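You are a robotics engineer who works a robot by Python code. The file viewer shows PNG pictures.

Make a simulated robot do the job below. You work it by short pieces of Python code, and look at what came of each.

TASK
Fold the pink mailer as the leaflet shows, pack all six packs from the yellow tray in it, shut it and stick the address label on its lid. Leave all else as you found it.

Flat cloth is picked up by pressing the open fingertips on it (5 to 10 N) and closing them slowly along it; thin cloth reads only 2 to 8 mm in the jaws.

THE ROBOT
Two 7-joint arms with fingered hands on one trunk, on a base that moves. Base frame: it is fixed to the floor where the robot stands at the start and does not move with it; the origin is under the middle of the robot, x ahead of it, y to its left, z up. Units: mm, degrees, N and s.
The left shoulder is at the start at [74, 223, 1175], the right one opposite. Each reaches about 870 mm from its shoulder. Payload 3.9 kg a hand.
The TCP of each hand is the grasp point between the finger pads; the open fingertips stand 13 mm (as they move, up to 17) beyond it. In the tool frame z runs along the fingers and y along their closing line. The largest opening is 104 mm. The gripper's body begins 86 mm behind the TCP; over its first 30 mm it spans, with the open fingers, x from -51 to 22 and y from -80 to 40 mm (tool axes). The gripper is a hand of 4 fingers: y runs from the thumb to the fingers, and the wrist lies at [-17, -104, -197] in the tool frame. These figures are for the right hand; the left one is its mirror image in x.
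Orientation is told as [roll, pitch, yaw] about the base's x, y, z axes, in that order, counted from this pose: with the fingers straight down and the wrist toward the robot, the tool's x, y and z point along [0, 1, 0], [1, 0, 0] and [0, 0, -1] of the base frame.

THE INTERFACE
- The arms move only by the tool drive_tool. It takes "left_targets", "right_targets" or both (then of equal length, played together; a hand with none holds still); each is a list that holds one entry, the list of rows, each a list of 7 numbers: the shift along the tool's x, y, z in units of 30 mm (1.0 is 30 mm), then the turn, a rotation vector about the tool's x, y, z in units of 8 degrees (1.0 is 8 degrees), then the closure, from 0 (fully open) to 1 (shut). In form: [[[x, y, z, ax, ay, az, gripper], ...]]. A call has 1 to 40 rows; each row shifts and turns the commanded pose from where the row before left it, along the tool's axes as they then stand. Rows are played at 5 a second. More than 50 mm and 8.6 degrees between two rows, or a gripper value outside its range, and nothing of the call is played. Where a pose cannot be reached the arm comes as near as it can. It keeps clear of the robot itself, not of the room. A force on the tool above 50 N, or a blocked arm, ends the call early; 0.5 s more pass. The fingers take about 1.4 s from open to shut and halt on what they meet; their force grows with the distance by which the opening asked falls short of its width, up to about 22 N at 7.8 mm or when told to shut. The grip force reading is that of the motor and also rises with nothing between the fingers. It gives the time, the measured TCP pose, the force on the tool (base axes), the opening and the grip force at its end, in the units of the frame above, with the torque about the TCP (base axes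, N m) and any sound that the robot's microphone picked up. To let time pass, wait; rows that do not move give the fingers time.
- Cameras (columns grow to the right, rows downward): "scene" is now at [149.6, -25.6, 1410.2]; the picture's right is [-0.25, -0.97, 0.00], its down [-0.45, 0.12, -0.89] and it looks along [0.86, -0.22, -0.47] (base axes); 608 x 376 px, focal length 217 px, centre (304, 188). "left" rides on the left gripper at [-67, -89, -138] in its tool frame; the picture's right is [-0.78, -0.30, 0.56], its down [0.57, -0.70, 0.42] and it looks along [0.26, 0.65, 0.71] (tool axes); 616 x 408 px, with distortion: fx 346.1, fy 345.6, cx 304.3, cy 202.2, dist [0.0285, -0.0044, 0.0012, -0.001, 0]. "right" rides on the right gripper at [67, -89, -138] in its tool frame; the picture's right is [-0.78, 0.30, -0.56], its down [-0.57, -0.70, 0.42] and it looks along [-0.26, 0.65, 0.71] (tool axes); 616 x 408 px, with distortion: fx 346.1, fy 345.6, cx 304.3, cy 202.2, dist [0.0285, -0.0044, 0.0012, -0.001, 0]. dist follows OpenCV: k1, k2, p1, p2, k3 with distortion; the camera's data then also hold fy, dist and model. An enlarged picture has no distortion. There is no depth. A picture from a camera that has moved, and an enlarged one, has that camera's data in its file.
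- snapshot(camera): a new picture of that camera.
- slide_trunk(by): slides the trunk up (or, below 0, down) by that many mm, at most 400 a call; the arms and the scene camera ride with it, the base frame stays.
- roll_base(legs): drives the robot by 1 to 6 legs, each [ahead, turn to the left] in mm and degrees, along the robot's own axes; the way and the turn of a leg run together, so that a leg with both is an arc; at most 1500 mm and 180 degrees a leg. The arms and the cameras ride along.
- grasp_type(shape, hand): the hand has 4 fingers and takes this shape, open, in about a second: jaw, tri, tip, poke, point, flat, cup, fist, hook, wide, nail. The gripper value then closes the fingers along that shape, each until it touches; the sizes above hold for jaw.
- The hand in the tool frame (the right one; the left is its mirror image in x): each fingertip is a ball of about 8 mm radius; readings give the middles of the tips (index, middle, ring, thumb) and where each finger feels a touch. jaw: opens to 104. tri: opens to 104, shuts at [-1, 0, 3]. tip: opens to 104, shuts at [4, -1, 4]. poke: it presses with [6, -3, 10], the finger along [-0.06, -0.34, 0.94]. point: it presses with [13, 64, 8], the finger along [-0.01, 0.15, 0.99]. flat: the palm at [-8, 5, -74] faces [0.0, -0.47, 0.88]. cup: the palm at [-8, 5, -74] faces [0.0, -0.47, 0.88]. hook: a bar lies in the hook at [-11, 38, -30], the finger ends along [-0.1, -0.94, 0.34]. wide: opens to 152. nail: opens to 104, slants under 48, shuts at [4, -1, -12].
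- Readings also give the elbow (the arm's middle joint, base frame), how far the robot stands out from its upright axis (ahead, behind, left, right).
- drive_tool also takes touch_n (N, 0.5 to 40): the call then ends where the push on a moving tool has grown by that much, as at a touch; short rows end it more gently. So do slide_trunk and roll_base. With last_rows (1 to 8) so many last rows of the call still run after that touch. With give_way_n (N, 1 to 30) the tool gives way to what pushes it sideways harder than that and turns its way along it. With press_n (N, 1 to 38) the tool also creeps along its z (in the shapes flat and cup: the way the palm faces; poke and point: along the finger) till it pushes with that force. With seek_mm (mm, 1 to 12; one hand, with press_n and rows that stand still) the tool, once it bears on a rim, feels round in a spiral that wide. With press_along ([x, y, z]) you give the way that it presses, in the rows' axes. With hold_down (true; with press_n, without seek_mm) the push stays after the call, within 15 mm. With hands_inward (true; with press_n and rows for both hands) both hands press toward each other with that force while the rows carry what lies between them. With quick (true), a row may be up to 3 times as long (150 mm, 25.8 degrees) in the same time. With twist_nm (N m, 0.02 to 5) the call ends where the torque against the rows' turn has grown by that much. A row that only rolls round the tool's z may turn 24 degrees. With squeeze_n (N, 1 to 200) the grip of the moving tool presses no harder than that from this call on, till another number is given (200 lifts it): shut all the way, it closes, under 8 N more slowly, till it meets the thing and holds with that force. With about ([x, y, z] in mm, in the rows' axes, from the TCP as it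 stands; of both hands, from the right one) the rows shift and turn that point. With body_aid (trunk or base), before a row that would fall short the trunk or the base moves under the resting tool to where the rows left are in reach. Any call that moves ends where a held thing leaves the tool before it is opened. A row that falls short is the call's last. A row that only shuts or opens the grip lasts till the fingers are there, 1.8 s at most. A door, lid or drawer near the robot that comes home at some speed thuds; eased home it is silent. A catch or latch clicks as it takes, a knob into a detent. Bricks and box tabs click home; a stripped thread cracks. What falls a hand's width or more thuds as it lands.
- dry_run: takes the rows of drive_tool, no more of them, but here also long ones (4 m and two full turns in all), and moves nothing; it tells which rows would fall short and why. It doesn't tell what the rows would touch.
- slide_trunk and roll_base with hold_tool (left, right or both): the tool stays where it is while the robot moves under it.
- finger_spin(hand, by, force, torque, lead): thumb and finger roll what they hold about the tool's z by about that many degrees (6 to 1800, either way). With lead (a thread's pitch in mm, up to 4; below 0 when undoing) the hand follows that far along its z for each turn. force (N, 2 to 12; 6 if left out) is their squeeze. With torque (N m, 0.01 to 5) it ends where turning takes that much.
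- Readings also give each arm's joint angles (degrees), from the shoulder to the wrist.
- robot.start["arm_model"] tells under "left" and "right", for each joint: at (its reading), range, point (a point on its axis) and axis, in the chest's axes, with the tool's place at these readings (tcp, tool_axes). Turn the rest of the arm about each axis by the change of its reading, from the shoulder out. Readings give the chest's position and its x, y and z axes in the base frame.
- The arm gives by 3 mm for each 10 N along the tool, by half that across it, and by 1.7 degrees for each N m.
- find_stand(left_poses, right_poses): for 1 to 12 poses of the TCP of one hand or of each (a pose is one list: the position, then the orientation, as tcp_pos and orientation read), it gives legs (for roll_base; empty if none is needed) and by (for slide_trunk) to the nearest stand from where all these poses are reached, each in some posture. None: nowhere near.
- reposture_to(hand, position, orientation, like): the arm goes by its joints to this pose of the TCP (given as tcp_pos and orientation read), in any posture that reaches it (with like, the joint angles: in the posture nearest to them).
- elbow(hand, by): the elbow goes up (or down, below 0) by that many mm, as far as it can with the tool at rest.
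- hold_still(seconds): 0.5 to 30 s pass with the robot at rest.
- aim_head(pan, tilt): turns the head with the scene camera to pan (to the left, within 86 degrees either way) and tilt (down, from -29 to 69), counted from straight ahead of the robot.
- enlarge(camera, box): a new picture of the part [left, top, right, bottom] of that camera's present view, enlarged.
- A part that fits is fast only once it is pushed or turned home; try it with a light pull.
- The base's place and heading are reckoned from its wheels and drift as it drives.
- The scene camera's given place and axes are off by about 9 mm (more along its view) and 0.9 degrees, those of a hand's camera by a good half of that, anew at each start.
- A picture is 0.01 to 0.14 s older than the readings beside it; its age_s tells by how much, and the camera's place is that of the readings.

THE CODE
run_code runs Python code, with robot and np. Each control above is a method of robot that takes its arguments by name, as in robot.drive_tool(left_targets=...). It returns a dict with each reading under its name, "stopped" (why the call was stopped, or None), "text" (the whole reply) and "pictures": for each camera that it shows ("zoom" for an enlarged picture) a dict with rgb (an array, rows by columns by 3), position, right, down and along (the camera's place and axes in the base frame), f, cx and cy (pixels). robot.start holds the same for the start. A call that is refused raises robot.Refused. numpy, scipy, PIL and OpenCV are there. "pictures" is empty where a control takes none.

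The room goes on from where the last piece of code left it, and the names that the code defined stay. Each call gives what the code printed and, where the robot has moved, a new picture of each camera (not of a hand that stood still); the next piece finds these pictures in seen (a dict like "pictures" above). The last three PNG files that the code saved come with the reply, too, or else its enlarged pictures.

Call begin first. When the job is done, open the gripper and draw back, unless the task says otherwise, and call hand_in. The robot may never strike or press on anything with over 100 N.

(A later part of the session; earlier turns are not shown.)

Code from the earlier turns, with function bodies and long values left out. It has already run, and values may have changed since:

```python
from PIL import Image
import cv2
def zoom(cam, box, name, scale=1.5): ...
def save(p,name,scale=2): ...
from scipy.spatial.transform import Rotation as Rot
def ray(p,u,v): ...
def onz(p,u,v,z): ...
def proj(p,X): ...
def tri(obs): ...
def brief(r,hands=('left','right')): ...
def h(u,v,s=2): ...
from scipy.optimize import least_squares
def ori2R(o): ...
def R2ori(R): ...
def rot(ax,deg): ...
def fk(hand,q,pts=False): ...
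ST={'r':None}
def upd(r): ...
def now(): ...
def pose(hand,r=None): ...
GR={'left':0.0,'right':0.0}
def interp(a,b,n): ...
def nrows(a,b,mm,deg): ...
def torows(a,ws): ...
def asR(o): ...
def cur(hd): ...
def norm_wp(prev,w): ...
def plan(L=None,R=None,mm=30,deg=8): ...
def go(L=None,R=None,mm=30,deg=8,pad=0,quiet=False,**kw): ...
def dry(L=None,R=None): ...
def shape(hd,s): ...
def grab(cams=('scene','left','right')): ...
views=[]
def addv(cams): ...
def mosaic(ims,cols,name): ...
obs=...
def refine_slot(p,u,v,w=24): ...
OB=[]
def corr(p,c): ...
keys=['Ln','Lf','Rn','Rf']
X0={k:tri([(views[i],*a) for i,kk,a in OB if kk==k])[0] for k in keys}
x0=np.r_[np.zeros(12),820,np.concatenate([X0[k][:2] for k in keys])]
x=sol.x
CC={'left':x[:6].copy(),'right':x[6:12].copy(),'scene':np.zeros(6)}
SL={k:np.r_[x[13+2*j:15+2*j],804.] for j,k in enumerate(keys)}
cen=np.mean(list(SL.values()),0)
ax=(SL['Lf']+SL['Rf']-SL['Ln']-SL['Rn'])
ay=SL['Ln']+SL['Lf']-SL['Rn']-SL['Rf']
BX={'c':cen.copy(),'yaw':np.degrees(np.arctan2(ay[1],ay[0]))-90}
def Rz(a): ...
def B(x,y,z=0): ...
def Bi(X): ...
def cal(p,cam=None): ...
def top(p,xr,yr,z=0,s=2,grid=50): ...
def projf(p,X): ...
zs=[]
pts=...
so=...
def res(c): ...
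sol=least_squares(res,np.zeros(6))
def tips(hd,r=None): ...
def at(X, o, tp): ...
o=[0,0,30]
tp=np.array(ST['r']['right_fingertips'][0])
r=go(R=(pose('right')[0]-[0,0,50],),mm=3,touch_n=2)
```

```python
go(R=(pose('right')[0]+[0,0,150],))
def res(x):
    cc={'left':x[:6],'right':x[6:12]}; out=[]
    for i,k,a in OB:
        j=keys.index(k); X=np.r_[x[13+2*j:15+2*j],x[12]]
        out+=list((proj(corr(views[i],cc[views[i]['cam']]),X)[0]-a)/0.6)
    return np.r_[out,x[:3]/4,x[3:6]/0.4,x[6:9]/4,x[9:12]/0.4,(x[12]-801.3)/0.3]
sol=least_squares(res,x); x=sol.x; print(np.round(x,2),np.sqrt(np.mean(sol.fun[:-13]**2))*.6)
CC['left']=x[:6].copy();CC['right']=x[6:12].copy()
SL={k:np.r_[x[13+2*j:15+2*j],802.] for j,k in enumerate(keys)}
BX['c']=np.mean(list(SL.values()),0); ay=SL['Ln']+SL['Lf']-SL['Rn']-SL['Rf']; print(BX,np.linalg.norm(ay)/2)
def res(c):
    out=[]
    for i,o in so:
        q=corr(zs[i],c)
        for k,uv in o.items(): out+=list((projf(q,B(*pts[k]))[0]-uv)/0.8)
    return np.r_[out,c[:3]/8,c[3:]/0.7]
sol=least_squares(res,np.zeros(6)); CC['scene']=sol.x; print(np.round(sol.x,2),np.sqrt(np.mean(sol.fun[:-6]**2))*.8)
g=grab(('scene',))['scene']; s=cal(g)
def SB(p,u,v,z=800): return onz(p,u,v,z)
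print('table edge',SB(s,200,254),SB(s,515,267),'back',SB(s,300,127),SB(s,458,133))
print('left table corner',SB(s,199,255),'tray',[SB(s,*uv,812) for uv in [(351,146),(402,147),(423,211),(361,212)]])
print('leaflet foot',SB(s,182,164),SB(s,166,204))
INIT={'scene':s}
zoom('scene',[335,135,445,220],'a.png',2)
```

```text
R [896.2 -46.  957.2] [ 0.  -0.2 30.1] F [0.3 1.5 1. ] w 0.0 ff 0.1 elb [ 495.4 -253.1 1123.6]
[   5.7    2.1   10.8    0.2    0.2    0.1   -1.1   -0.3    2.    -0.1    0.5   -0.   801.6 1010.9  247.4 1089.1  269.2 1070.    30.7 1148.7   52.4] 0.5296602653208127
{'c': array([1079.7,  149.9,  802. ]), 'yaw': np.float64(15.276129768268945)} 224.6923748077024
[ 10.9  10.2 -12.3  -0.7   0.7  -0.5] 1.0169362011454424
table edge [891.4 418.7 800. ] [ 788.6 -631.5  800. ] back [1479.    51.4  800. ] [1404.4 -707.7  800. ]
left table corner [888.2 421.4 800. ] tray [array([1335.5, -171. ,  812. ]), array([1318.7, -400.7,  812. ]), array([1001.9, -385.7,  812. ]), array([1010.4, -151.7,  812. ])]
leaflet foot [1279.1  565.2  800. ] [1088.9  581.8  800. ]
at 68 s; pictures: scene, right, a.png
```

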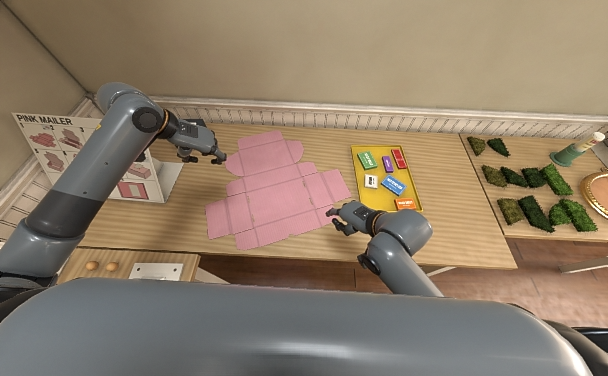

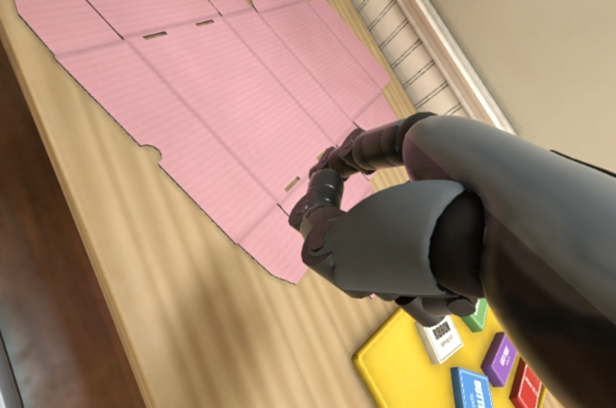

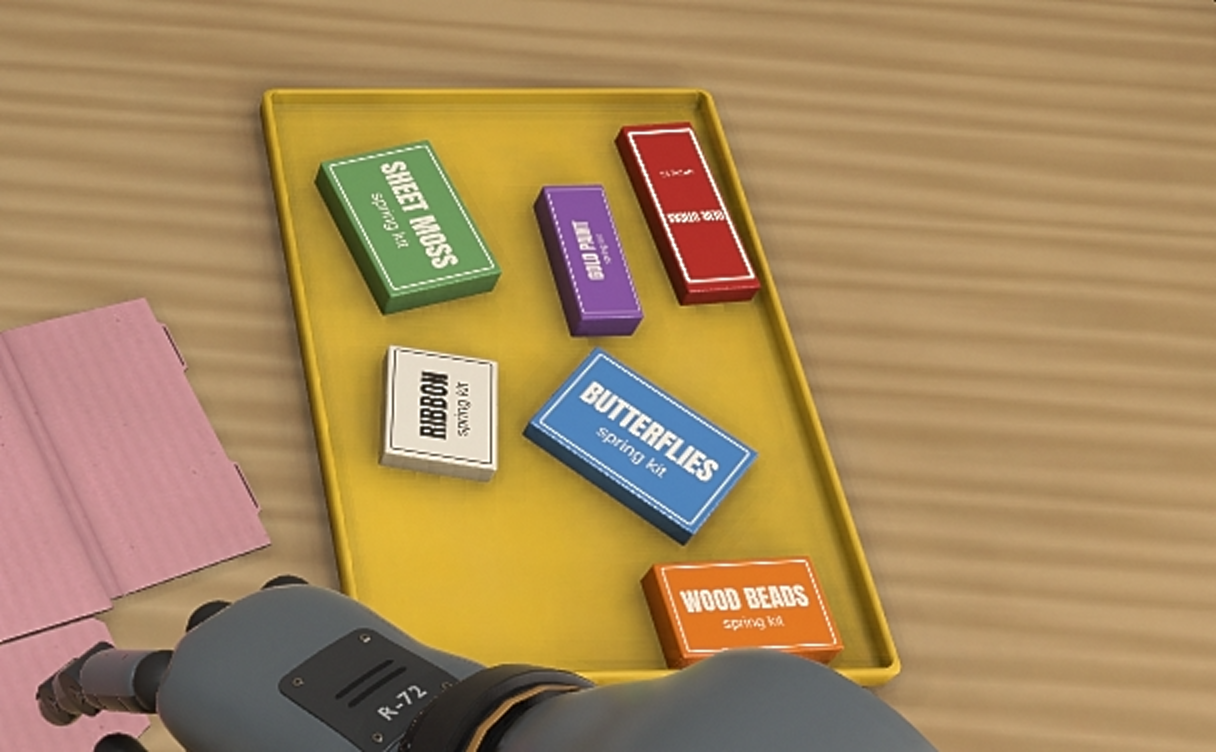

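```python
shape('right','nail')
go(L=([1020,230,1080],[0,0,-45]),R=([1000,-110,1060],[0,0,30],0.6))
r=ST['r']; x0,y0,h0=r['robot x, y, heading']; T=B(-480,0)
d=T[:2]-[x0,y0]; a=np.degrees(np.arctan2(d[1],d[0])); print(a,np.linalg.norm(d))
r=upd(robot.roll_base(legs=[[0,float(a-h0)],[float(np.linalg.norm(d)),0],[0,float(BX['yaw']-a)]])); brief(r); print(r['robot x, y, heading'])
robot.aim_head(pan=0,tilt=56)
def look(name='a.png',c=None,w=100,sc=2):
    g=grab(('scene',))['scene']; uv=projf(cal(g),B(40,0,30) if c is None else c)[0]; hh=w*0.618
    box=[max(0,int(uv[0]-w)),max(0,int(uv[1]-hh)),min(608,int(uv[0]+w)),min(376,int(uv[1]+hh))]
    p=robot.enlarge(camera='scene',box=box)['pictures']['zoom']; p['cam']='scene'; p=cal(p)
    if name: save(p,name,sc)
    return p
p=look()
Image.fromarray(top(p,(-170,200),(-300,300))).save('b.png')
```

```text
L [1020.1  230.7 1081.2] [ -0.2  -0.1 -44.9] F [-0.7 -0.3 -0.1] w 31.7 ff 0.1 elb [ 701.7  497.1 1120.4]
R [1001.4 -109.1 1060.2] [ 0.  -0.1 30.2] F [-0.9  0.1  1. ] w 43.8 ff 9.2 elb [ 619.1 -286.6 1122.1]
-62.68987465331316 99.42827787611598
L [ 992.   295.7 1080.4] [  0.   -0.1 -23.4] F [ 0.2  0.5 -0.6] w 31.7 ff 0.0 elb [ 599.4  431.8 1122.4]
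R [1098.2  -25.7 1059.2] [ 0.1  0.1 51.8] F [-0.2 -0.1 -0.1] w 41.2 ff 0.1 elb [ 810.1 -336.4 1120.1]
[619.3, 20.0, 14.9]
at 79 s; pictures: scene, right, left, a.png, b.png
```

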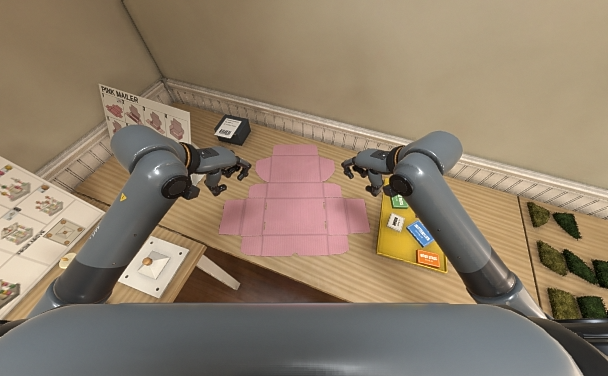

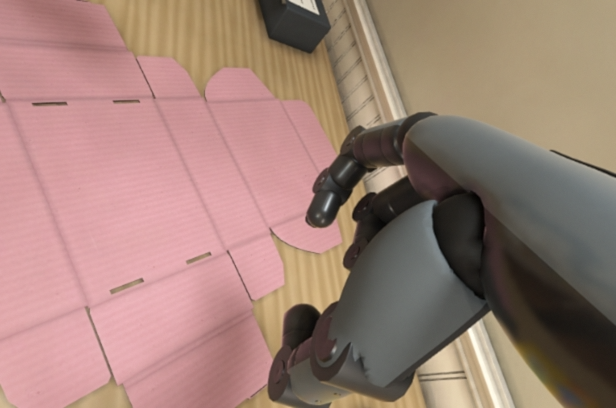

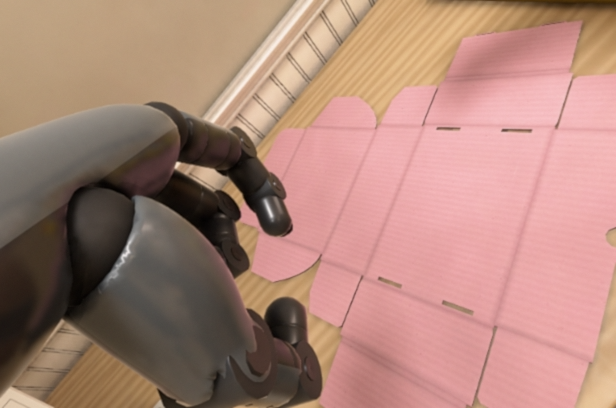

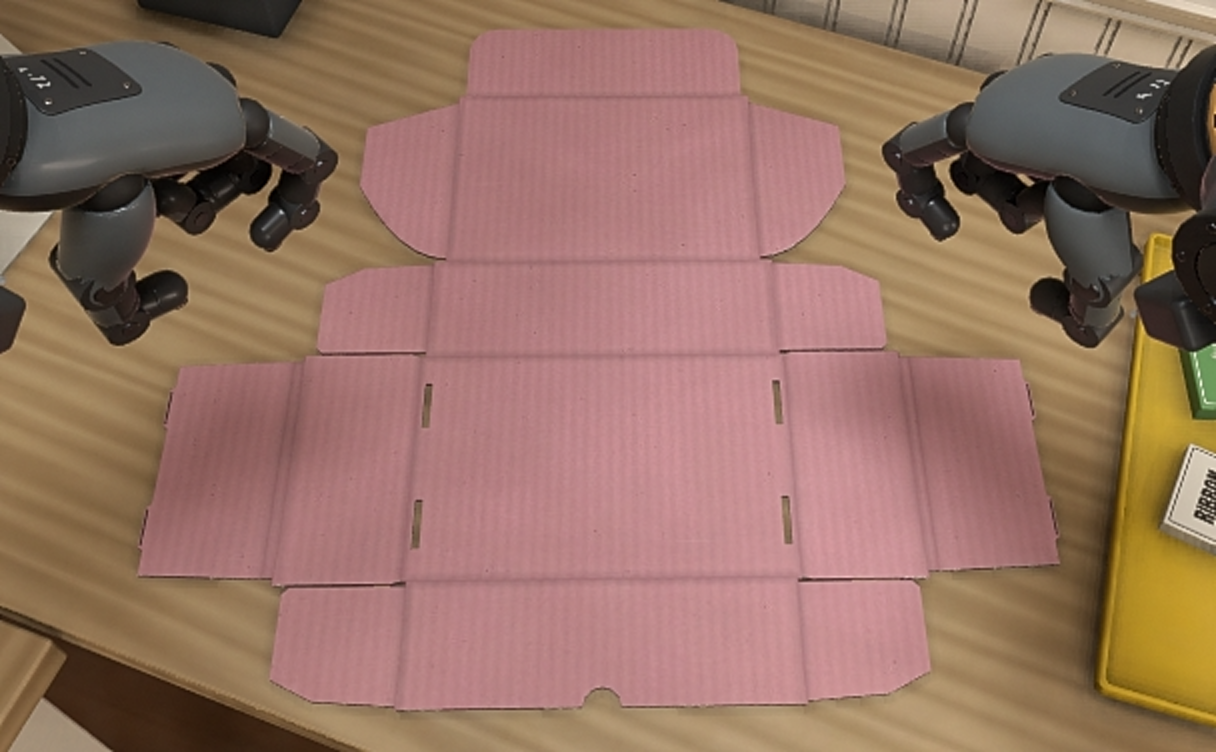

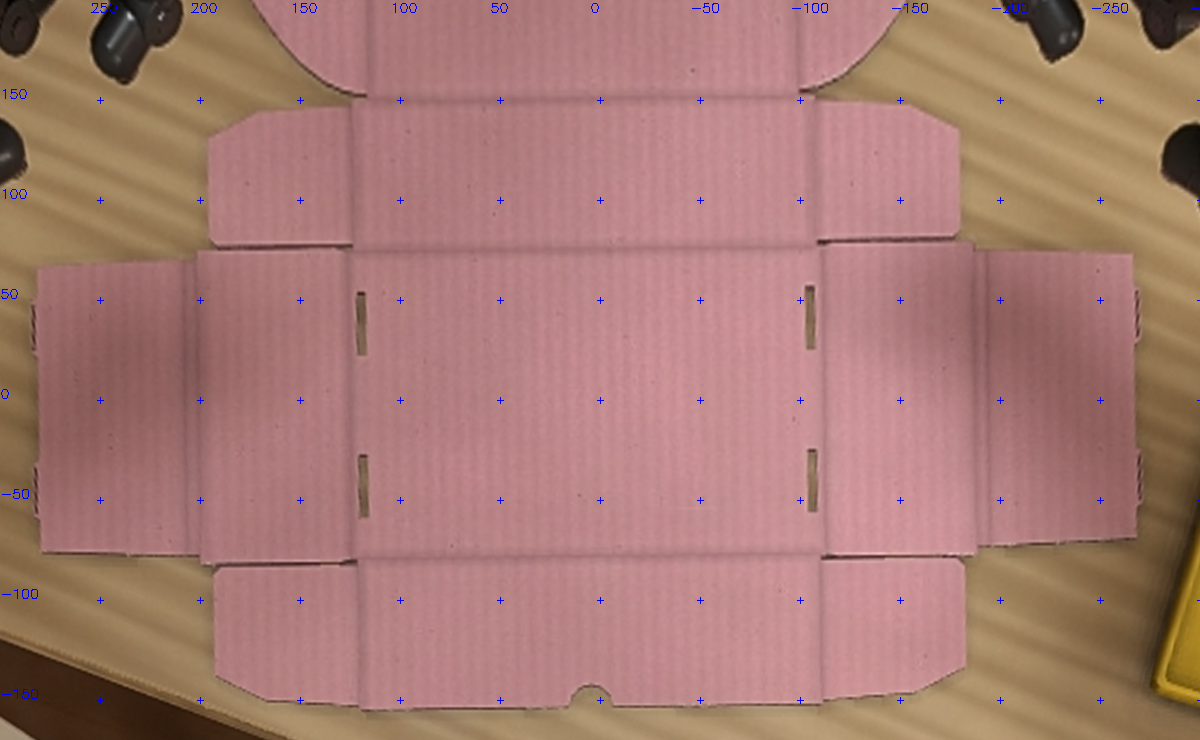

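```python
def mir(P_): return [(a,-b) for a,b in P_]
earF=[(-80,116),(-80,186),(-82,188.5),(-134,188.5),(-146.5,164),(-149.5,116)]
earB=[(-a,b) for a,b in earF]
wing=[(156,107.5),(158,120),(166,135),(180,150),(218,174),(272,174),(296,107.5)]
so_=[(-77.5,119),(-77.5,195),(77.5,195),(77.5,119)]; rim=[(-73.5,195),(-73.5,201.5),(73.5,201.5),(73.5,195)]; inn=[(-73.5,201.5),(-71,275),(71,275),(73.5,201.5)]
PAN={'base':(None,None,None,[(-76.5,-119),(-76.5,119),(76.5,119),(76.5,-119)]),
'F':('base',(-76.5,0),(0,1),[(-76.5,-116),(-152,-116),(-152,116),(-76.5,116)]),
'K':('base',(76.5,0),(0,-1),[(76.5,-116),(152.5,-116),(152.5,116),(76.5,116)]),
'eFL':('F',(0,116),(1,0),earF),'eFR':('F',(0,-116),(-1,0),mir(earF)),
'eKL':('K',(0,116),(1,0),earB),'eKR':('K',(0,-116),(-1,0),mir(earB)),
'lid':('K',(152.5,0),(0,-1),[(152.5,-107.5),(302.5,-107.5),(302.5,107.5),(152.5,107.5)]),
'wL':('lid',(0,107.5),(1,0),wing),'wR':('lid',(0,-107.5),(-1,0),mir(wing)),
'tuck':('lid',(302.5,0),(0,-1),[(302.5,-103),(360,-103),(373,-88),(373,88),(360,103),(302.5,103)]),
'oL':('base',(0,119),(1,0),so_),'oR':('base',(0,-119),(-1,0),mir(so_)),
'rL':('oL',(0,195),(1,0),rim),'rR':('oR',(0,-195),(-1,0),mir(rim)),
'iL':('rL',(0,201.5),(1,0),inn),'iR':('rR',(0,-201.5),(-1,0),mir(inn))}
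ANG={k:0. for k in PAN if k!='base'}
def mpt(pn,x,y,z=0,A=None):
    A=A or ANG; p=np.array([x,y,z],float)
    while pn!='base':
        par,hp,axx,_=PAN[pn]; hp=np.r_[hp,0.]; p=rot(np.r_[axx,0],A[pn])@(p-hp)+hp; pn=par
    return p
def overlay(p,A=None,sc=2,only=None,extra=None):
    im=cv2.resize(p['rgb'],None,fx=sc,fy=sc,interpolation=cv2.INTER_CUBIC)
    def px(X): return np.round((projf(p,X)+0.5)*sc-0.5).astype(np.int32)
    for pn,(_,_,_,poly) in PAN.items():
        if only and pn not in only: continue
        Q=np.array([B(*mpt(pn,a,b,0,A)) for a,b in poly]); Q=np.vstack([Q[i]+(Q[(i+1)%len(Q)]-Q[i])*t for i in range(len(Q)) for t in np.linspace(0,1,6)[:-1]])
        if np.min((Q-p['position'])@p['along'])<20: continue
        cv2.polylines(im,[px(Q)],True,(0,255,255),1)
    for sx in (-41,41):
        for sy in (-112.4,112.4): cv2.drawMarker(im,tuple(int(v) for v in px(B(sx,sy))[0]),(0,0,255),0,7,1)
    for X in (extra if extra is not None else []): cv2.drawMarker(im,tuple(int(v) for v in px(X)[0]),(0,255,0),0,9,1)
    return im
def fit(ob,free=(),base=True):
    # ob: (picture,(u,v),panel,(x,y))
    def setx(x):
        c,yw=BX['c'].copy(),BX['yaw']
        if base: c[:2]+=x[:2]; yw+=x[2]
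        A=dict(ANG); A.update({k:x[3+i] for i,k in enumerate(free)}); return c,yw,A
    def res(x):
        c,yw,A=setx(x); out=[]
        for p,uv,pn,xy in ob: out+=list(projf(p,c+Rz(yw)@mpt(pn,*xy,A=A))[0]-uv)
        return np.r_[out,x[:3]*0.01]
    s=least_squares(res,np.r_[0,0,0,[ANG[k] for k in free]]); c,yw,A=setx(s.x); BX['c'],BX['yaw']=c,yw; ANG.update(A)
    print('fit: shift',s.x[:3],{k:round(float(A[k]),1) for k in free},'res',s.fun[:-3])
def locate(ps,which=((41,112.4),(-41,112.4),(41,-112.4),(-41,-112.4))):
    ob=[]
    for p in ps:
        for xy in which:
            u,v=projf(p,B(*xy))[0]
            if 20<u<p['rgb'].shape[1]-20 and 20<v<p['rgb'].shape[0]-20:
                try: ob.append((p,np.array(refine_slot(p,u,v)),'base',xy+(-0.7,)))
                except Exception as e: pass
    fit(ob)
BX['c']=B(-1.5,7); BX['yaw']+=0.8
g=grab(); gl,gr=cal(g['left']),cal(g['right'])
locate([gl]); locate([gr]); locate([p]); locate([gl,gr,p]); print(BX)
Image.fromarray(overlay(p)).save('a.png')
```

```text
fit: shift [ 0.3 -1.  -0.2] {} res [-0.2 -0.3  0.2  0.1  0.3  0.2 -0.2  0. ]
fit: shift [0.3 0.3 0.2] {} res [ 0.3  0.  -0.3 -0.2  0.3 -0.  -0.1  0.1]
fit: shift [0.2 0.8 0.1] {} res [-0.1 -0.3  0.   0.2 -0.   0.   0.1  0. ]
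fit: shift [-0.3 -0.7 -0.1] {} res [-0.4 -0.   0.   0.3 -0.3  0.5 -0.9  0.2  0.3 -0.  -0.3 -0.3  0.2 -0.1 -0.3  0.   0.4 -0.1  0.4  0.4  0.5  0.5  0.5  0.6]
{'c': array([1076.9,  155.7,  802. ]), 'yaw': np.float64(15.990202427271777)}
at 79 s; pictures: a.png
```

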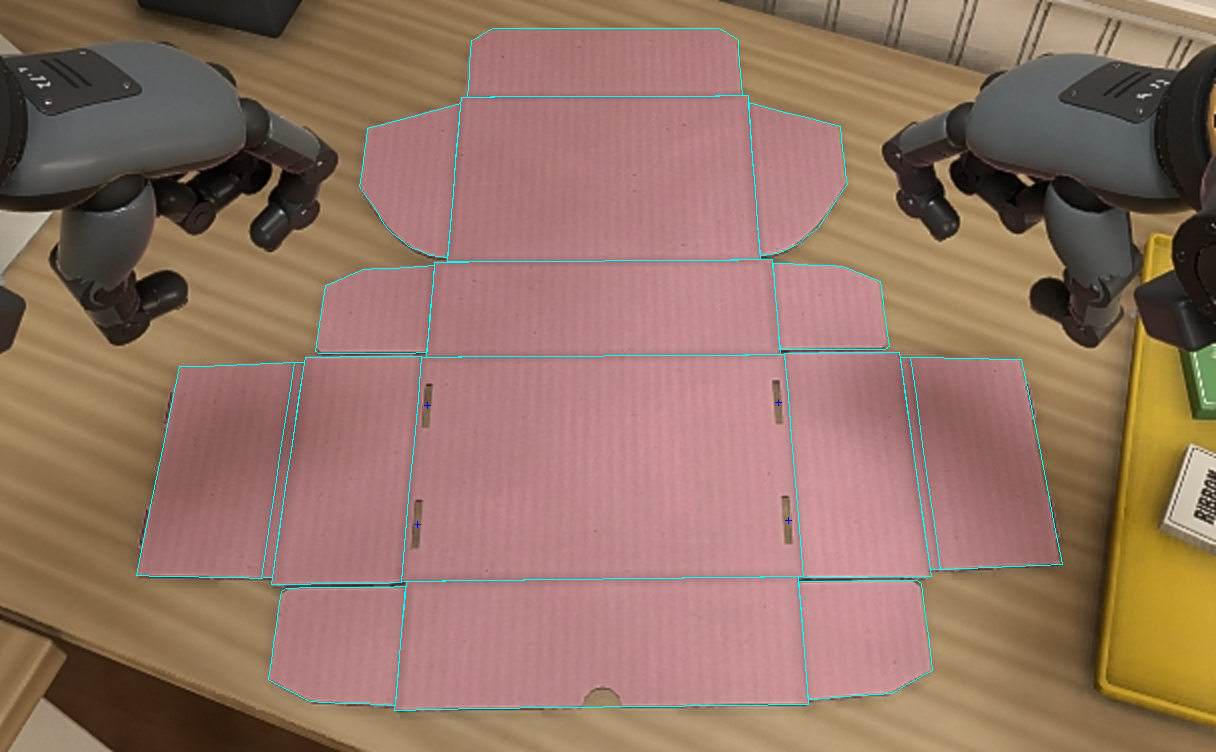

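```python
def BO(r=0,p=0,y=0): return Rz(BX['yaw'])@ori2R([r,p,y])
o=rot(Rz(BX['yaw'])@[0,1,0],30)@BO(0,0,90)
dry(R=(B(-40,-20,420),o))
go(R=(B(-40,-20,420),o,0.6),pad=2)
robot.aim_head(pan=0,tilt=45)
p=look('a.png',c=pose('right')[0]+[0,0,35],w=55)
def toolgrid(p,hd,name,x=3,sc=2):
    im=cv2.resize(p['rgb'],None,fx=sc,fy=sc,interpolation=cv2.INTER_CUBIC); t,R=pose(hd)
    for y in range(-80,81,20):
        for z in range(-100,21,20):
            uv=tuple(int(v) for v in (projf(p,t+R@[x,y,z])[0]+.5)*sc); cv2.drawMarker(im,uv,(0,255,0),0,7,1)
            if z==20 or y==-80: cv2.putText(im,'%d,%d'%(y,z),uv,0,0.4,(255,255,0),1)
    for X in tips(hd): cv2.circle(im,tuple(int(v) for v in (projf(p,X)[0]+.5)*sc),3,(255,0,0),-1)
    Image.fromarray(im).save(name)
toolgrid(p,'right','a.png'); print(ST['r']['right_fingertips'], pose('right')[1].T@(p['position']-pose('right')[0]))
```

```text
every row is in reach
right fingertips at the last pose, as now bent (base frame): [[1034.0, 151.0, 1237.0], [1076.0, 132.0, 1256.0], [1097.0, 134.0, 1254.0], [1058.0, 99.0, 1234.0]]
R [1043.6  125.4 1220.8] [ 30.    0.2 106. ] F [-0.4 -1.2  0. ] w 41.2 ff 0.1 elb [1014.9 -212.4 1227.1]
[[10.4, 27.5, -11.9], [-11.1, -2.6, -46.8], [-30.0, -6.2, -54.5], [1.5, -29.8, -12.8]] [ 440.3    3.1 -136.8]
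at 83 s; pictures: scene, right, a.png
```

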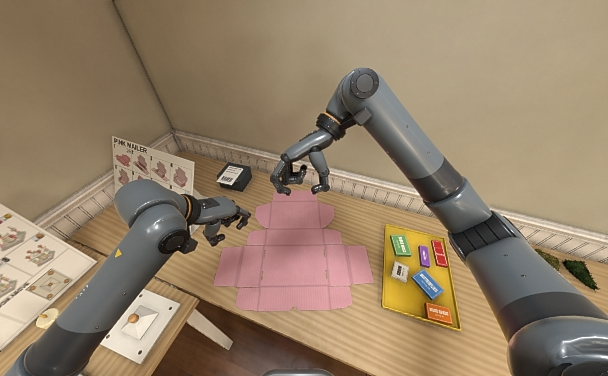

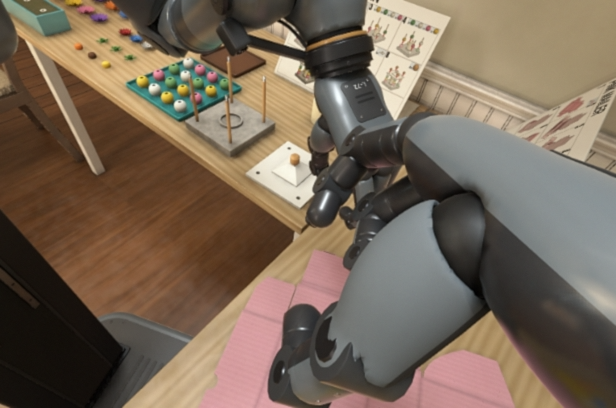

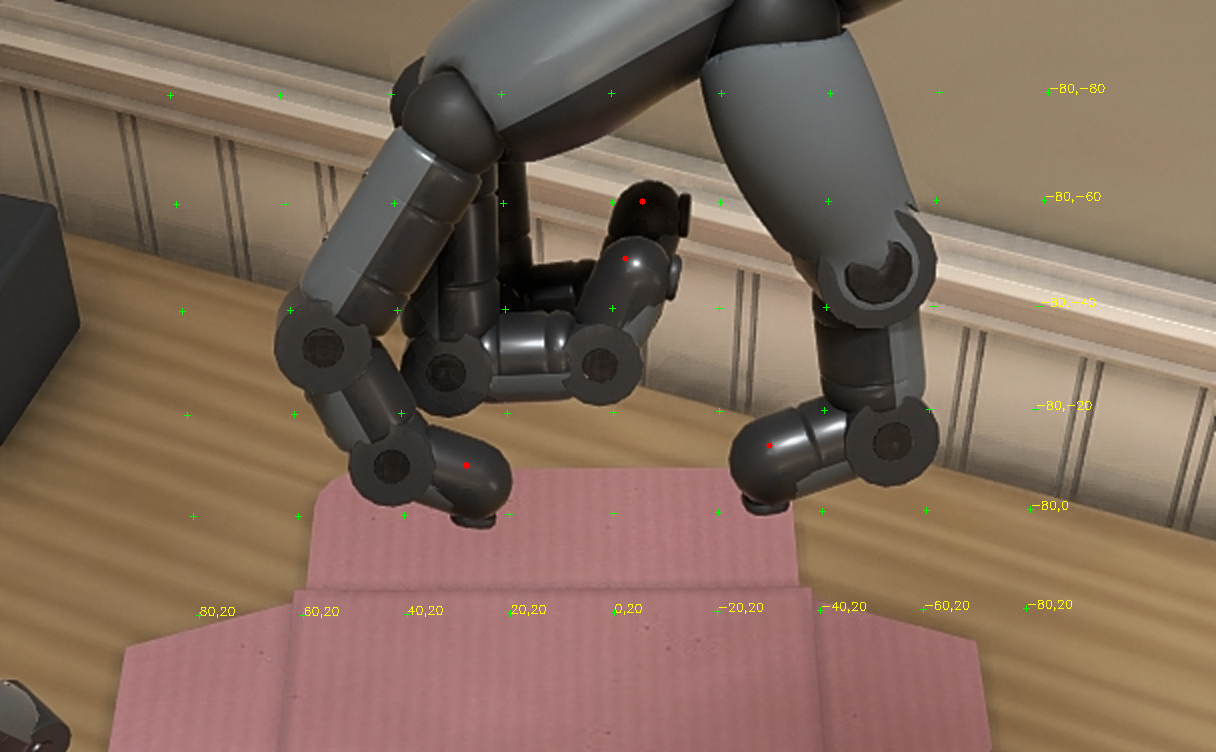

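```python
robot.aim_head(pan=0,tilt=58)
shape('left','point')
PT={'left':np.array([-12.8,63.3,0.]),'right':np.array([12.9,63.2,0.])}
oL=BO(0,0,-80); oR=BO(0,-6,0)
TH=np.array([1.5,-29.8,-12.8])
go(L=(at(B(25,60,100),oL,PT['left']),oL,0),R=(at(B(-168,-45,120),oR,TH),oR,0.6))
go(L=(at(B(25,60,18),oL,PT['left']),),R=(at(B(-168,-45,25),oR,TH),))
r=go(L=(at(B(25,60,0),oL,PT['left']),),mm=2,touch_n=2); print(Bi(tips('left')[0]))
def press(hd,n,rows=4,**kw):
    r=upd(robot.drive_tool(**{hd+'_targets':[[[0,0,0,0,0,0,GR[hd]]]*rows]},press_n=n,**kw)); brief(r,(hd,)); return r
press('left',6,hold_down=True)
r=go(R=(at(B(-168,-45,0),oR,TH),),mm=1.5,touch_n=1.5); print([Bi(t) for t in tips('right')])
brief(r)
```

```text
L [1067.4  283.5  900.7] [ -0.3   0.1 -63.8] F [ 0.2  0.  -0.8] w 0.0 ff 0.1 elb [ 688.5  430.1 1124. ]
R [958.6  74.7 913.1] [ 0.2 -6.1 15.7] F [-0.7  0.3  0. ] w 41.3 ff 0.0 elb [ 744.5 -303.8 1090.5]
L [1070.   283.1  819.7] [ -0.2   0.  -63.8] F [-0.3 -0.1  1. ] w 0.0 ff 0.1 elb [ 700.4  406.2 1112.7]
R [958.7  73.  817.1] [ 0.1 -6.1 15.8] F [-0.2  0.5 -0.2] w 41.3 ff 0.0 elb [ 745.3 -296.1 1088.2]
L [1068.   282.6  810.3] [ -0.3  -0.2 -63.9] F [-0.8 -0.3  1.7] w 0.0 ff 0.1 elb [ 701.2  403.3 1112.8]
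STOPPED stopped in row 9 (left hand): the force on the tool changed by as much as was asked; the commanded pose now lies on the row's line, as far along as the tool got
  > left_touch: [[-13.6, 62.9, 5.8], -, -, -]
[24.3 60.1  9. ]
L [1069.7  282.8  808.9] [ -0.3  -0.3 -63.8] F [-0.4  0.   5. ] w 0.0 ff 0.1 elb [ 702.3  402.5 1107.8]
  > left_touch: [[-14.0, 65.4, 5.6], -, -, -]
R [958.3  72.6 799.4] [ 0.1 -6.  15.8] F [-0.2  0.5  0.6] w 40.8 ff 0.0 elb [ 742.7 -291.1 1087.2]
STOPPED stopped in row 15 (right hand): the force on the tool changed by as much as was asked; the commanded pose now lies on the row's line, as far along as the tool got
  > left_touch: [[-14.9, 65.6, 7.0], -, -, -]
  > right_touch: [-, -, -, [2.5, -31.2, -3.6]]
[array([-110.8,  -36.9,   12.1]), array([-144.5,  -58.4,   43.7]), array([-148.9,  -77.3,   50.9]), array([-167.9,  -45.6,    7. ])]
L [1069.   281.1  808. ] [ -0.3  -0.7 -63.8] F [-0.5  0.5  5.7] w 96.1 ff 0.1 elb [ 702.5  401.5 1109.8]
R [958.3  72.6 799.4] [ 0.1 -6.  15.8] F [-0.2  0.5  0.6] w 40.8 ff 0.0 elb [ 742.7 -291.1 1087.2]
STOPPED stopped in row 15 (right hand): the force on the tool changed by as much as was asked; the commanded pose now lies on the row's line, as far along as the tool got
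  > left_touch: [[-14.9, 65.6, 7.0], -, -, -]
  > right_touch: [-, -, -, [2.5, -31.2, -3.6]]
at 97 s; pictures: scene, right, left
```

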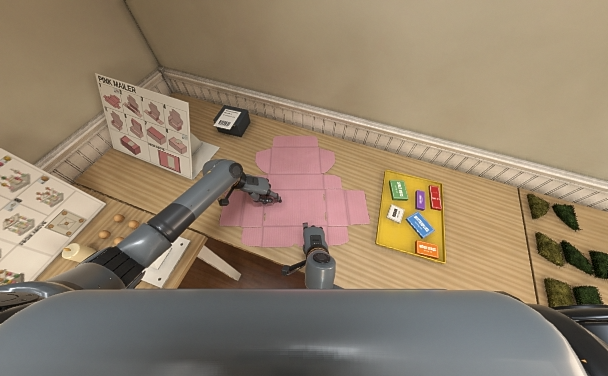

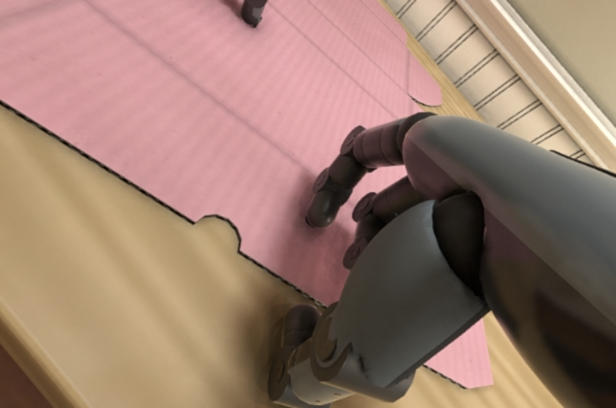

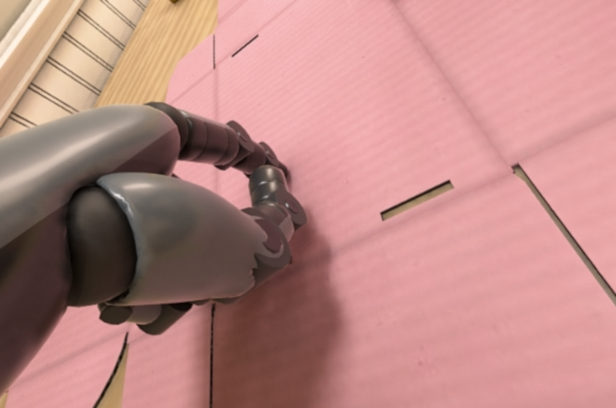

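```python
def Bv(x,y,z): return Rz(BX['yaw'])@np.array([x,y,z],float)
def Bf(hd): return Rz(-BX['yaw'])@np.array(ST['r'][hd+'_ft_force'])
def rel(hd,v,R=None,g=None,**kw):
    return go(**{hd[0].upper():(pose(hd)[0]+Bv(*v),R,g)},**kw)
def rep(hd,fi=(0,3)):
    r=ST['r']; print(hd[0],'tips',[Bi(tips(hd)[i]) for i in fi],'F',Bf(hd),'touch',r.get(hd+'_touch'), (r['stopped'] or '')[:60])
    for ln in r['text'].split('\n'):
        if any(w in ln.lower() for w in ['sound','heard','click','microph']): print('  >>',ln)
for d in (6,3,2,2,2):
    rel('right',(d,0,0),mm=1.5,press_n=2,quiet=True); rep('right')
    if Bf('right')[0]<-5: break
def hz(hd,X,name,w=70,sc=2):
    g=cal(grab((hd,))[hd]); uv=projf(g,X)[0]; hh=w*408/616
    u=min(max(uv[0],w),616-w); v=min(max(uv[1],hh),408-hh)
    p=robot.enlarge(camera=hd,box=[int(u-w),int(v-hh),int(u+w),int(v+hh)])['pictures']['zoom']; p['cam']=hd; p=cal(p)
    if name: save(p,name,sc)
    return p
hz('right',tips('right')[3],'a.png',w=110);
```

```text
r tips [array([-106.3,  -36.4,   12.3]), array([-163.7,  -47. ,    7.7])] F [0.3 0.4 2. ] touch [None, None, None, [3.1, -32.0, -4.9]] 
r tips [array([-101.9,  -37.4,   11.2]), array([-159.4,  -48. ,    6.6])] F [-0.6 -1.1  2.3] touch [None, None, None, [3.0, -32.4, -5.3]] 
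r tips [array([-101.6,  -36. ,   11.3]), array([-158. ,  -45.1,    7.5])] F [-0.9  1.2  2.5] touch [None, None, None, [3.5, -31.3, -4.8]] 
r tips [array([-100.7,  -37.8,   12.9]), array([-158.3,  -47.9,    8.1])] F [-3.   0.2  3.4] touch [None, None, None, [-0.3, -28.2, -4.1]] 
r tips [array([-97.6, -37.4,  11.6]), array([-155.4,  -48.1,    6.2])] F [-3.5 -0.6  2.1] touch [None, None, None, [-2.8, -26.7, -5.0]]
at 101 s; pictures: scene, right, left, a.png
```

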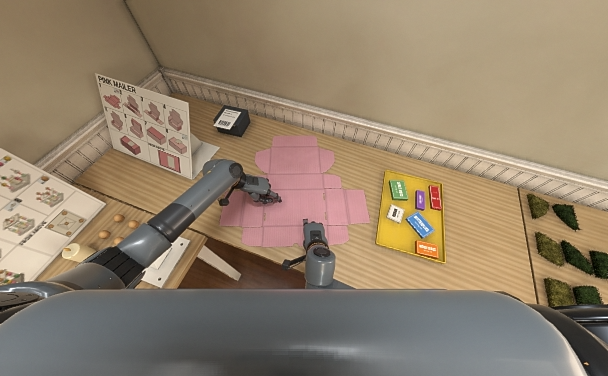

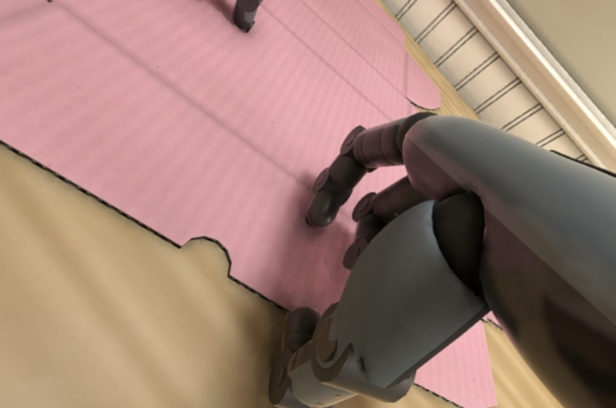

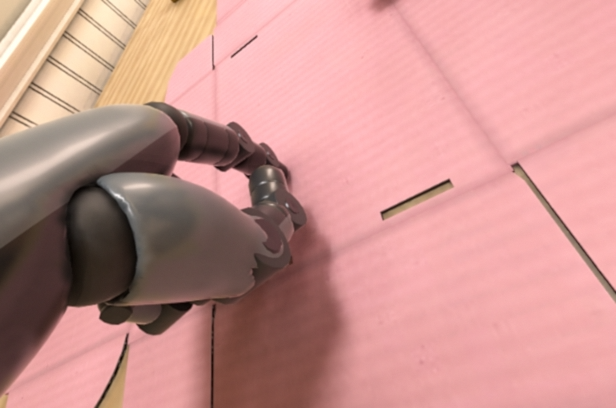

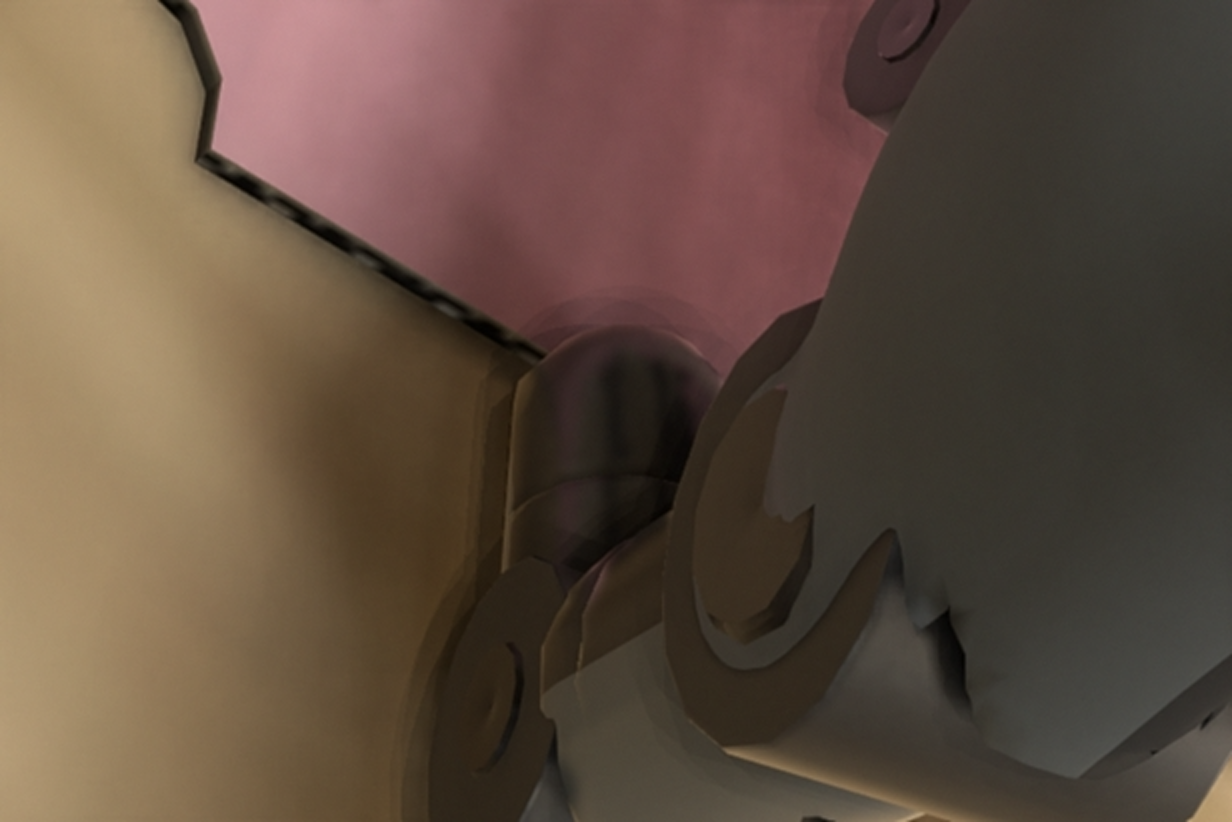

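```python
def raw(hd,vs,g=None,**kw):
    # relative steps (box axes) from the commanded pose
    R=pose(hd)[1]; g=GR[hd] if g is None else g; GR[hd]=g
    rows=[[float(a) for a in R.T@Bv(*v)/30]+[0,0,0,g] for v in vs]
    return upd(robot.drive_tool(**{hd+'_targets':[rows]},**kw))
raw('right',[(0.2,0,1)]*4); rep('right')
raw('right',[(0.4,0,1.5)]*4); rep('right')
hz('right',tips('right')[3]+Bv(0,30,0),'a.png',w=140);
```

```text
r tips [array([-96.3, -37.8,  14.9]), array([-153.8,  -47.8,   10.3])] F [-1.2 -1.  -0.6] touch [None, None, None, [-5.1, -23.2, -4.8]] 
r tips [array([-94.8, -37. ,  20.9]), array([-151.5,  -46.4,   17.2])] F [ 0.1  0.6 -0.3] touch None
at 104 s; pictures: scene, right, a.png
```

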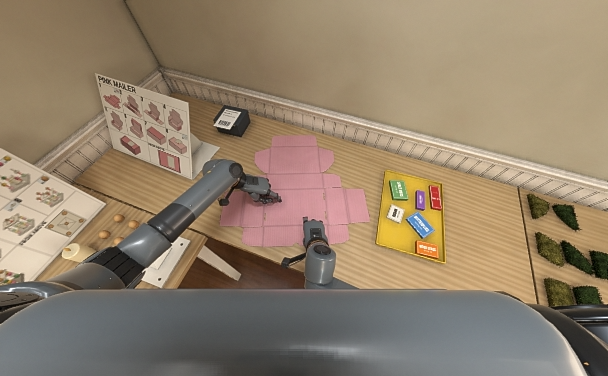

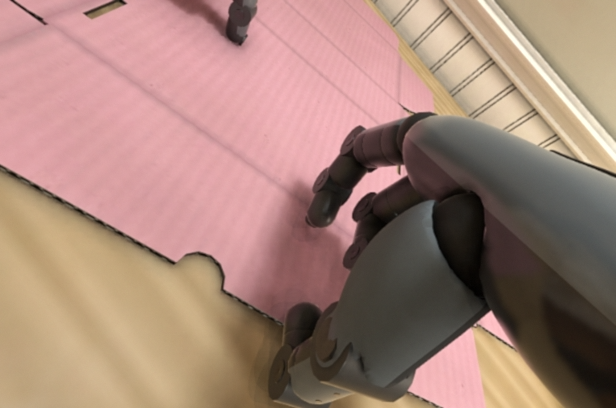

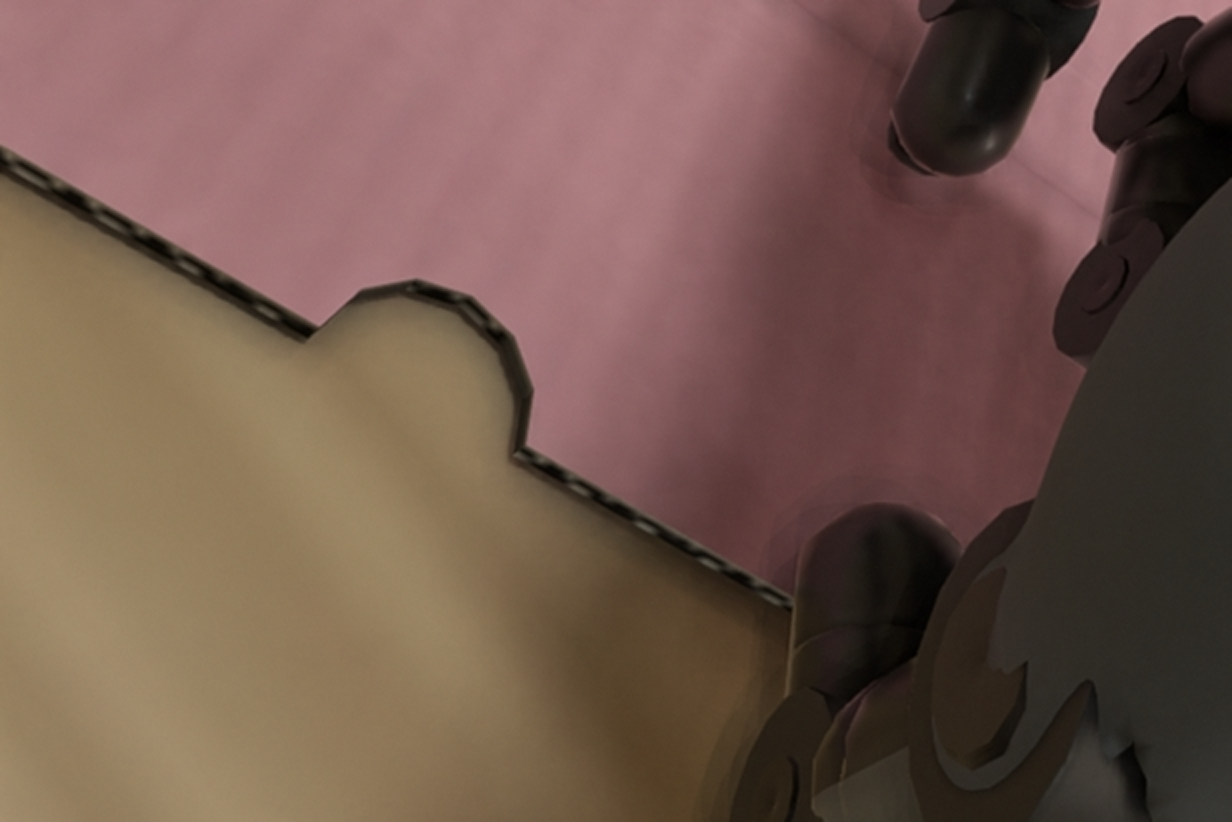

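```python
g=grab(); gl,gr=cal(g['left']),cal(g['right'])
Image.fromarray(overlay(gr)).save('a.png')
p=look(None); Image.fromarray(overlay(p)).save('b.png')
rep('left',(0,))
```

```text
l tips [array([27. , 59.3,  6.2])] F [0.7 0.3 5.8] touch [[-15.6, 64.5, 6.3], None, None, None]
at 104 s; pictures: a.png, b.png
```

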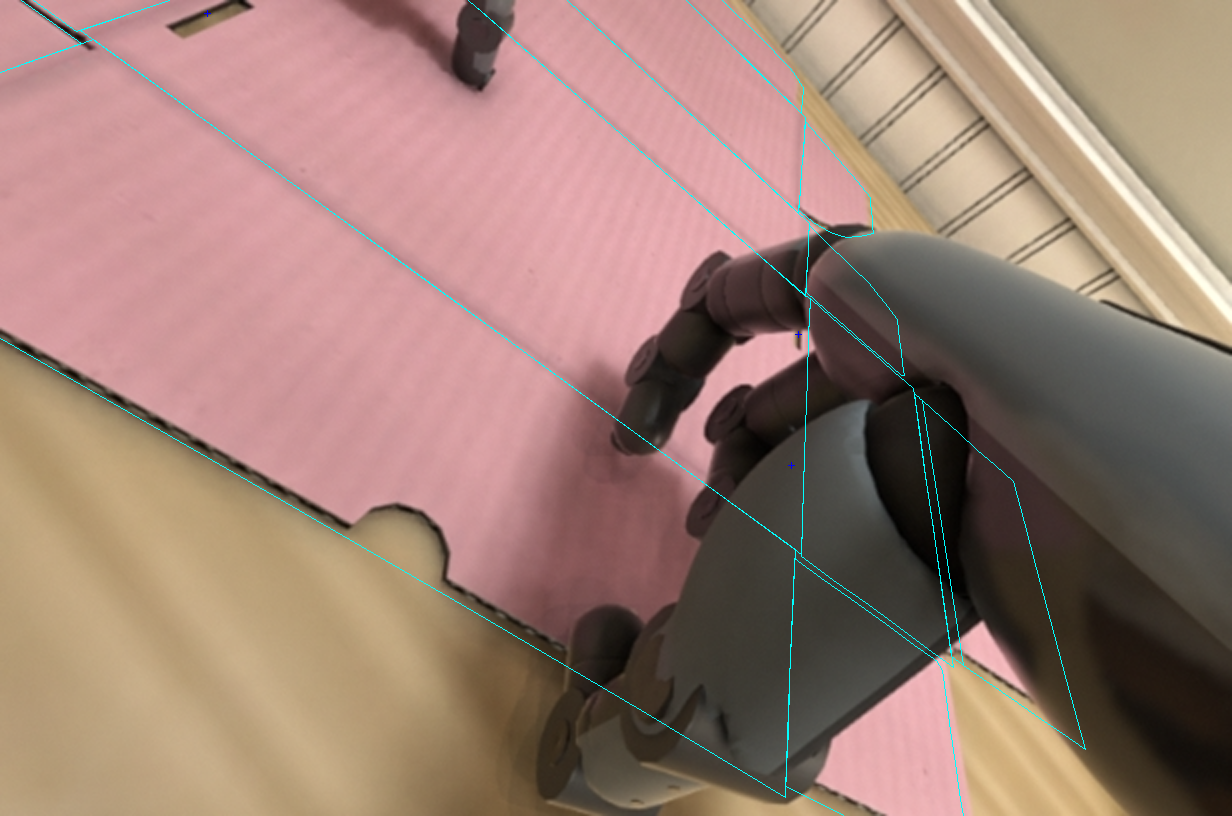

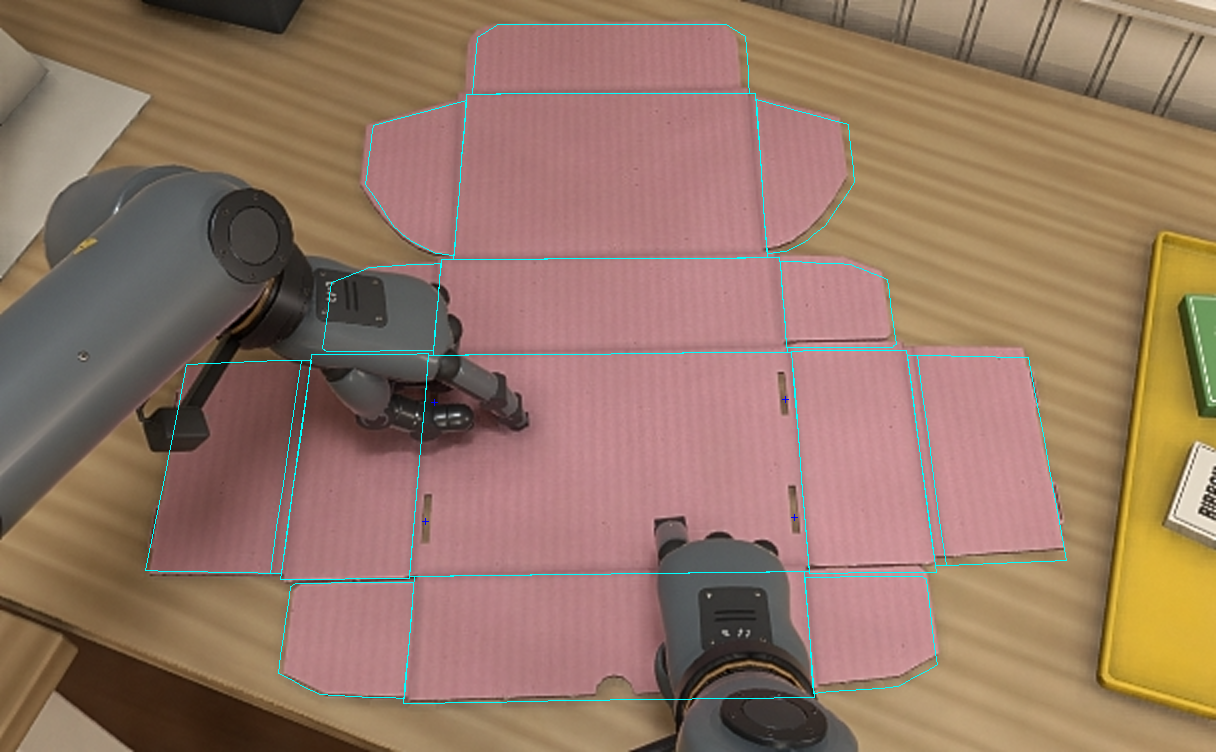

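```python
go(L=(pose('left')[0]+[0,0,30],),R=(pose('right')[0]+Bv(-15,0,15),),quiet=True)
p=look(None); locate([p],which=((-41,112.4),(41,-112.4),(-41,-112.4)))
oL=BO(0,0,-80); oR=BO(0,-4,0); Y=-30
go(L=(at(B(60,Y,20),oL,PT['left']),oL),R=(at(B(-166,Y,20),oR,TH),oR,0.6),quiet=True)
r=go(L=(at(B(60,Y,0),oL,PT['left']),),mm=2,touch_n=2,quiet=True)
press('left',10,hold_down=True); rep('left',(0,))
r=go(R=(at(B(-166,Y,0),oR,TH),),mm=1.5,touch_n=1.5,quiet=True); rep('right')
for d in (5,3,2,1.5,1.5,1.5):
    raw('right',[(d/3,0,0)]*3,press_n=2.5); rep('right')
    if Bf('right')[0]<-4.5: break
```

```text
  off left [-1.5  0.5 -3.5] 0.8
fit: shift [3.4 1.1 0.8] {} res [-0.2  0.1  0.2 -0.3  0.   0.2]
L [1130.6  205.7  808.4] [ -0.1  -0.8 -63.3] F [-1.2  2.3  7.6] w 0.0 ff 0.2 elb [ 767.9  353.2 1114.7]
  > left_touch: [[-15.0, 66.2, 5.7], -, -, -]
l tips [array([ 60.6, -32.3,   7.4])] F [-0.5  2.5  7.6] touch [[-15.0, 66.2, 5.7], None, None, None] 
r tips [array([-107.6,  -22.2,    9.1]), array([-165.9,  -30.8,    7.2])] F [-0.9 -1.   1. ] touch [[14.0, 22.6, -3.3], None, None, [0.8, -30.1, -3.6]] stopped in row 11 (right hand): the force on the tool change
r tips [array([-105.7,  -20.3,   10.3]), array([-162.2,  -30.9,    7. ])] F [ 0.1 -0.3  2.8] touch [[13.9, 23.2, -3.3], None, None, [1.9, -31.0, -6.2]] 
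r tips [array([-101.4,  -20.1,    9.9]), array([-159.5,  -29.7,    6.9])] F [-0.2 -1.2  3.2] touch [None, None, None, [1.9, -31.0, -4.4]] 
r tips [array([-101. ,  -22.3,    9.6]), array([-157.8,  -32.1,    6.4])] F [-1.7  1.2  0.5] touch [[13.7, 23.0, -4.0], None, None, [-2.0, -26.1, -4.8]] 
r tips [array([-100.9,  -21.8,    9.9]), array([-156.6,  -31.4,    6.4])] F [-4.   0.9  3. ] touch [None, None, None, [-2.4, -26.7, -5.7]] 
r tips [array([-99. , -21.4,   9.1]), array([-155.2,  -31.5,    6.1])] F [-5.4 -0.9  1.6] touch [None, None, None, [-3.8, -24.9, -4.8]]
at 118 s; pictures: scene, right, left, 141_zoom.png
```

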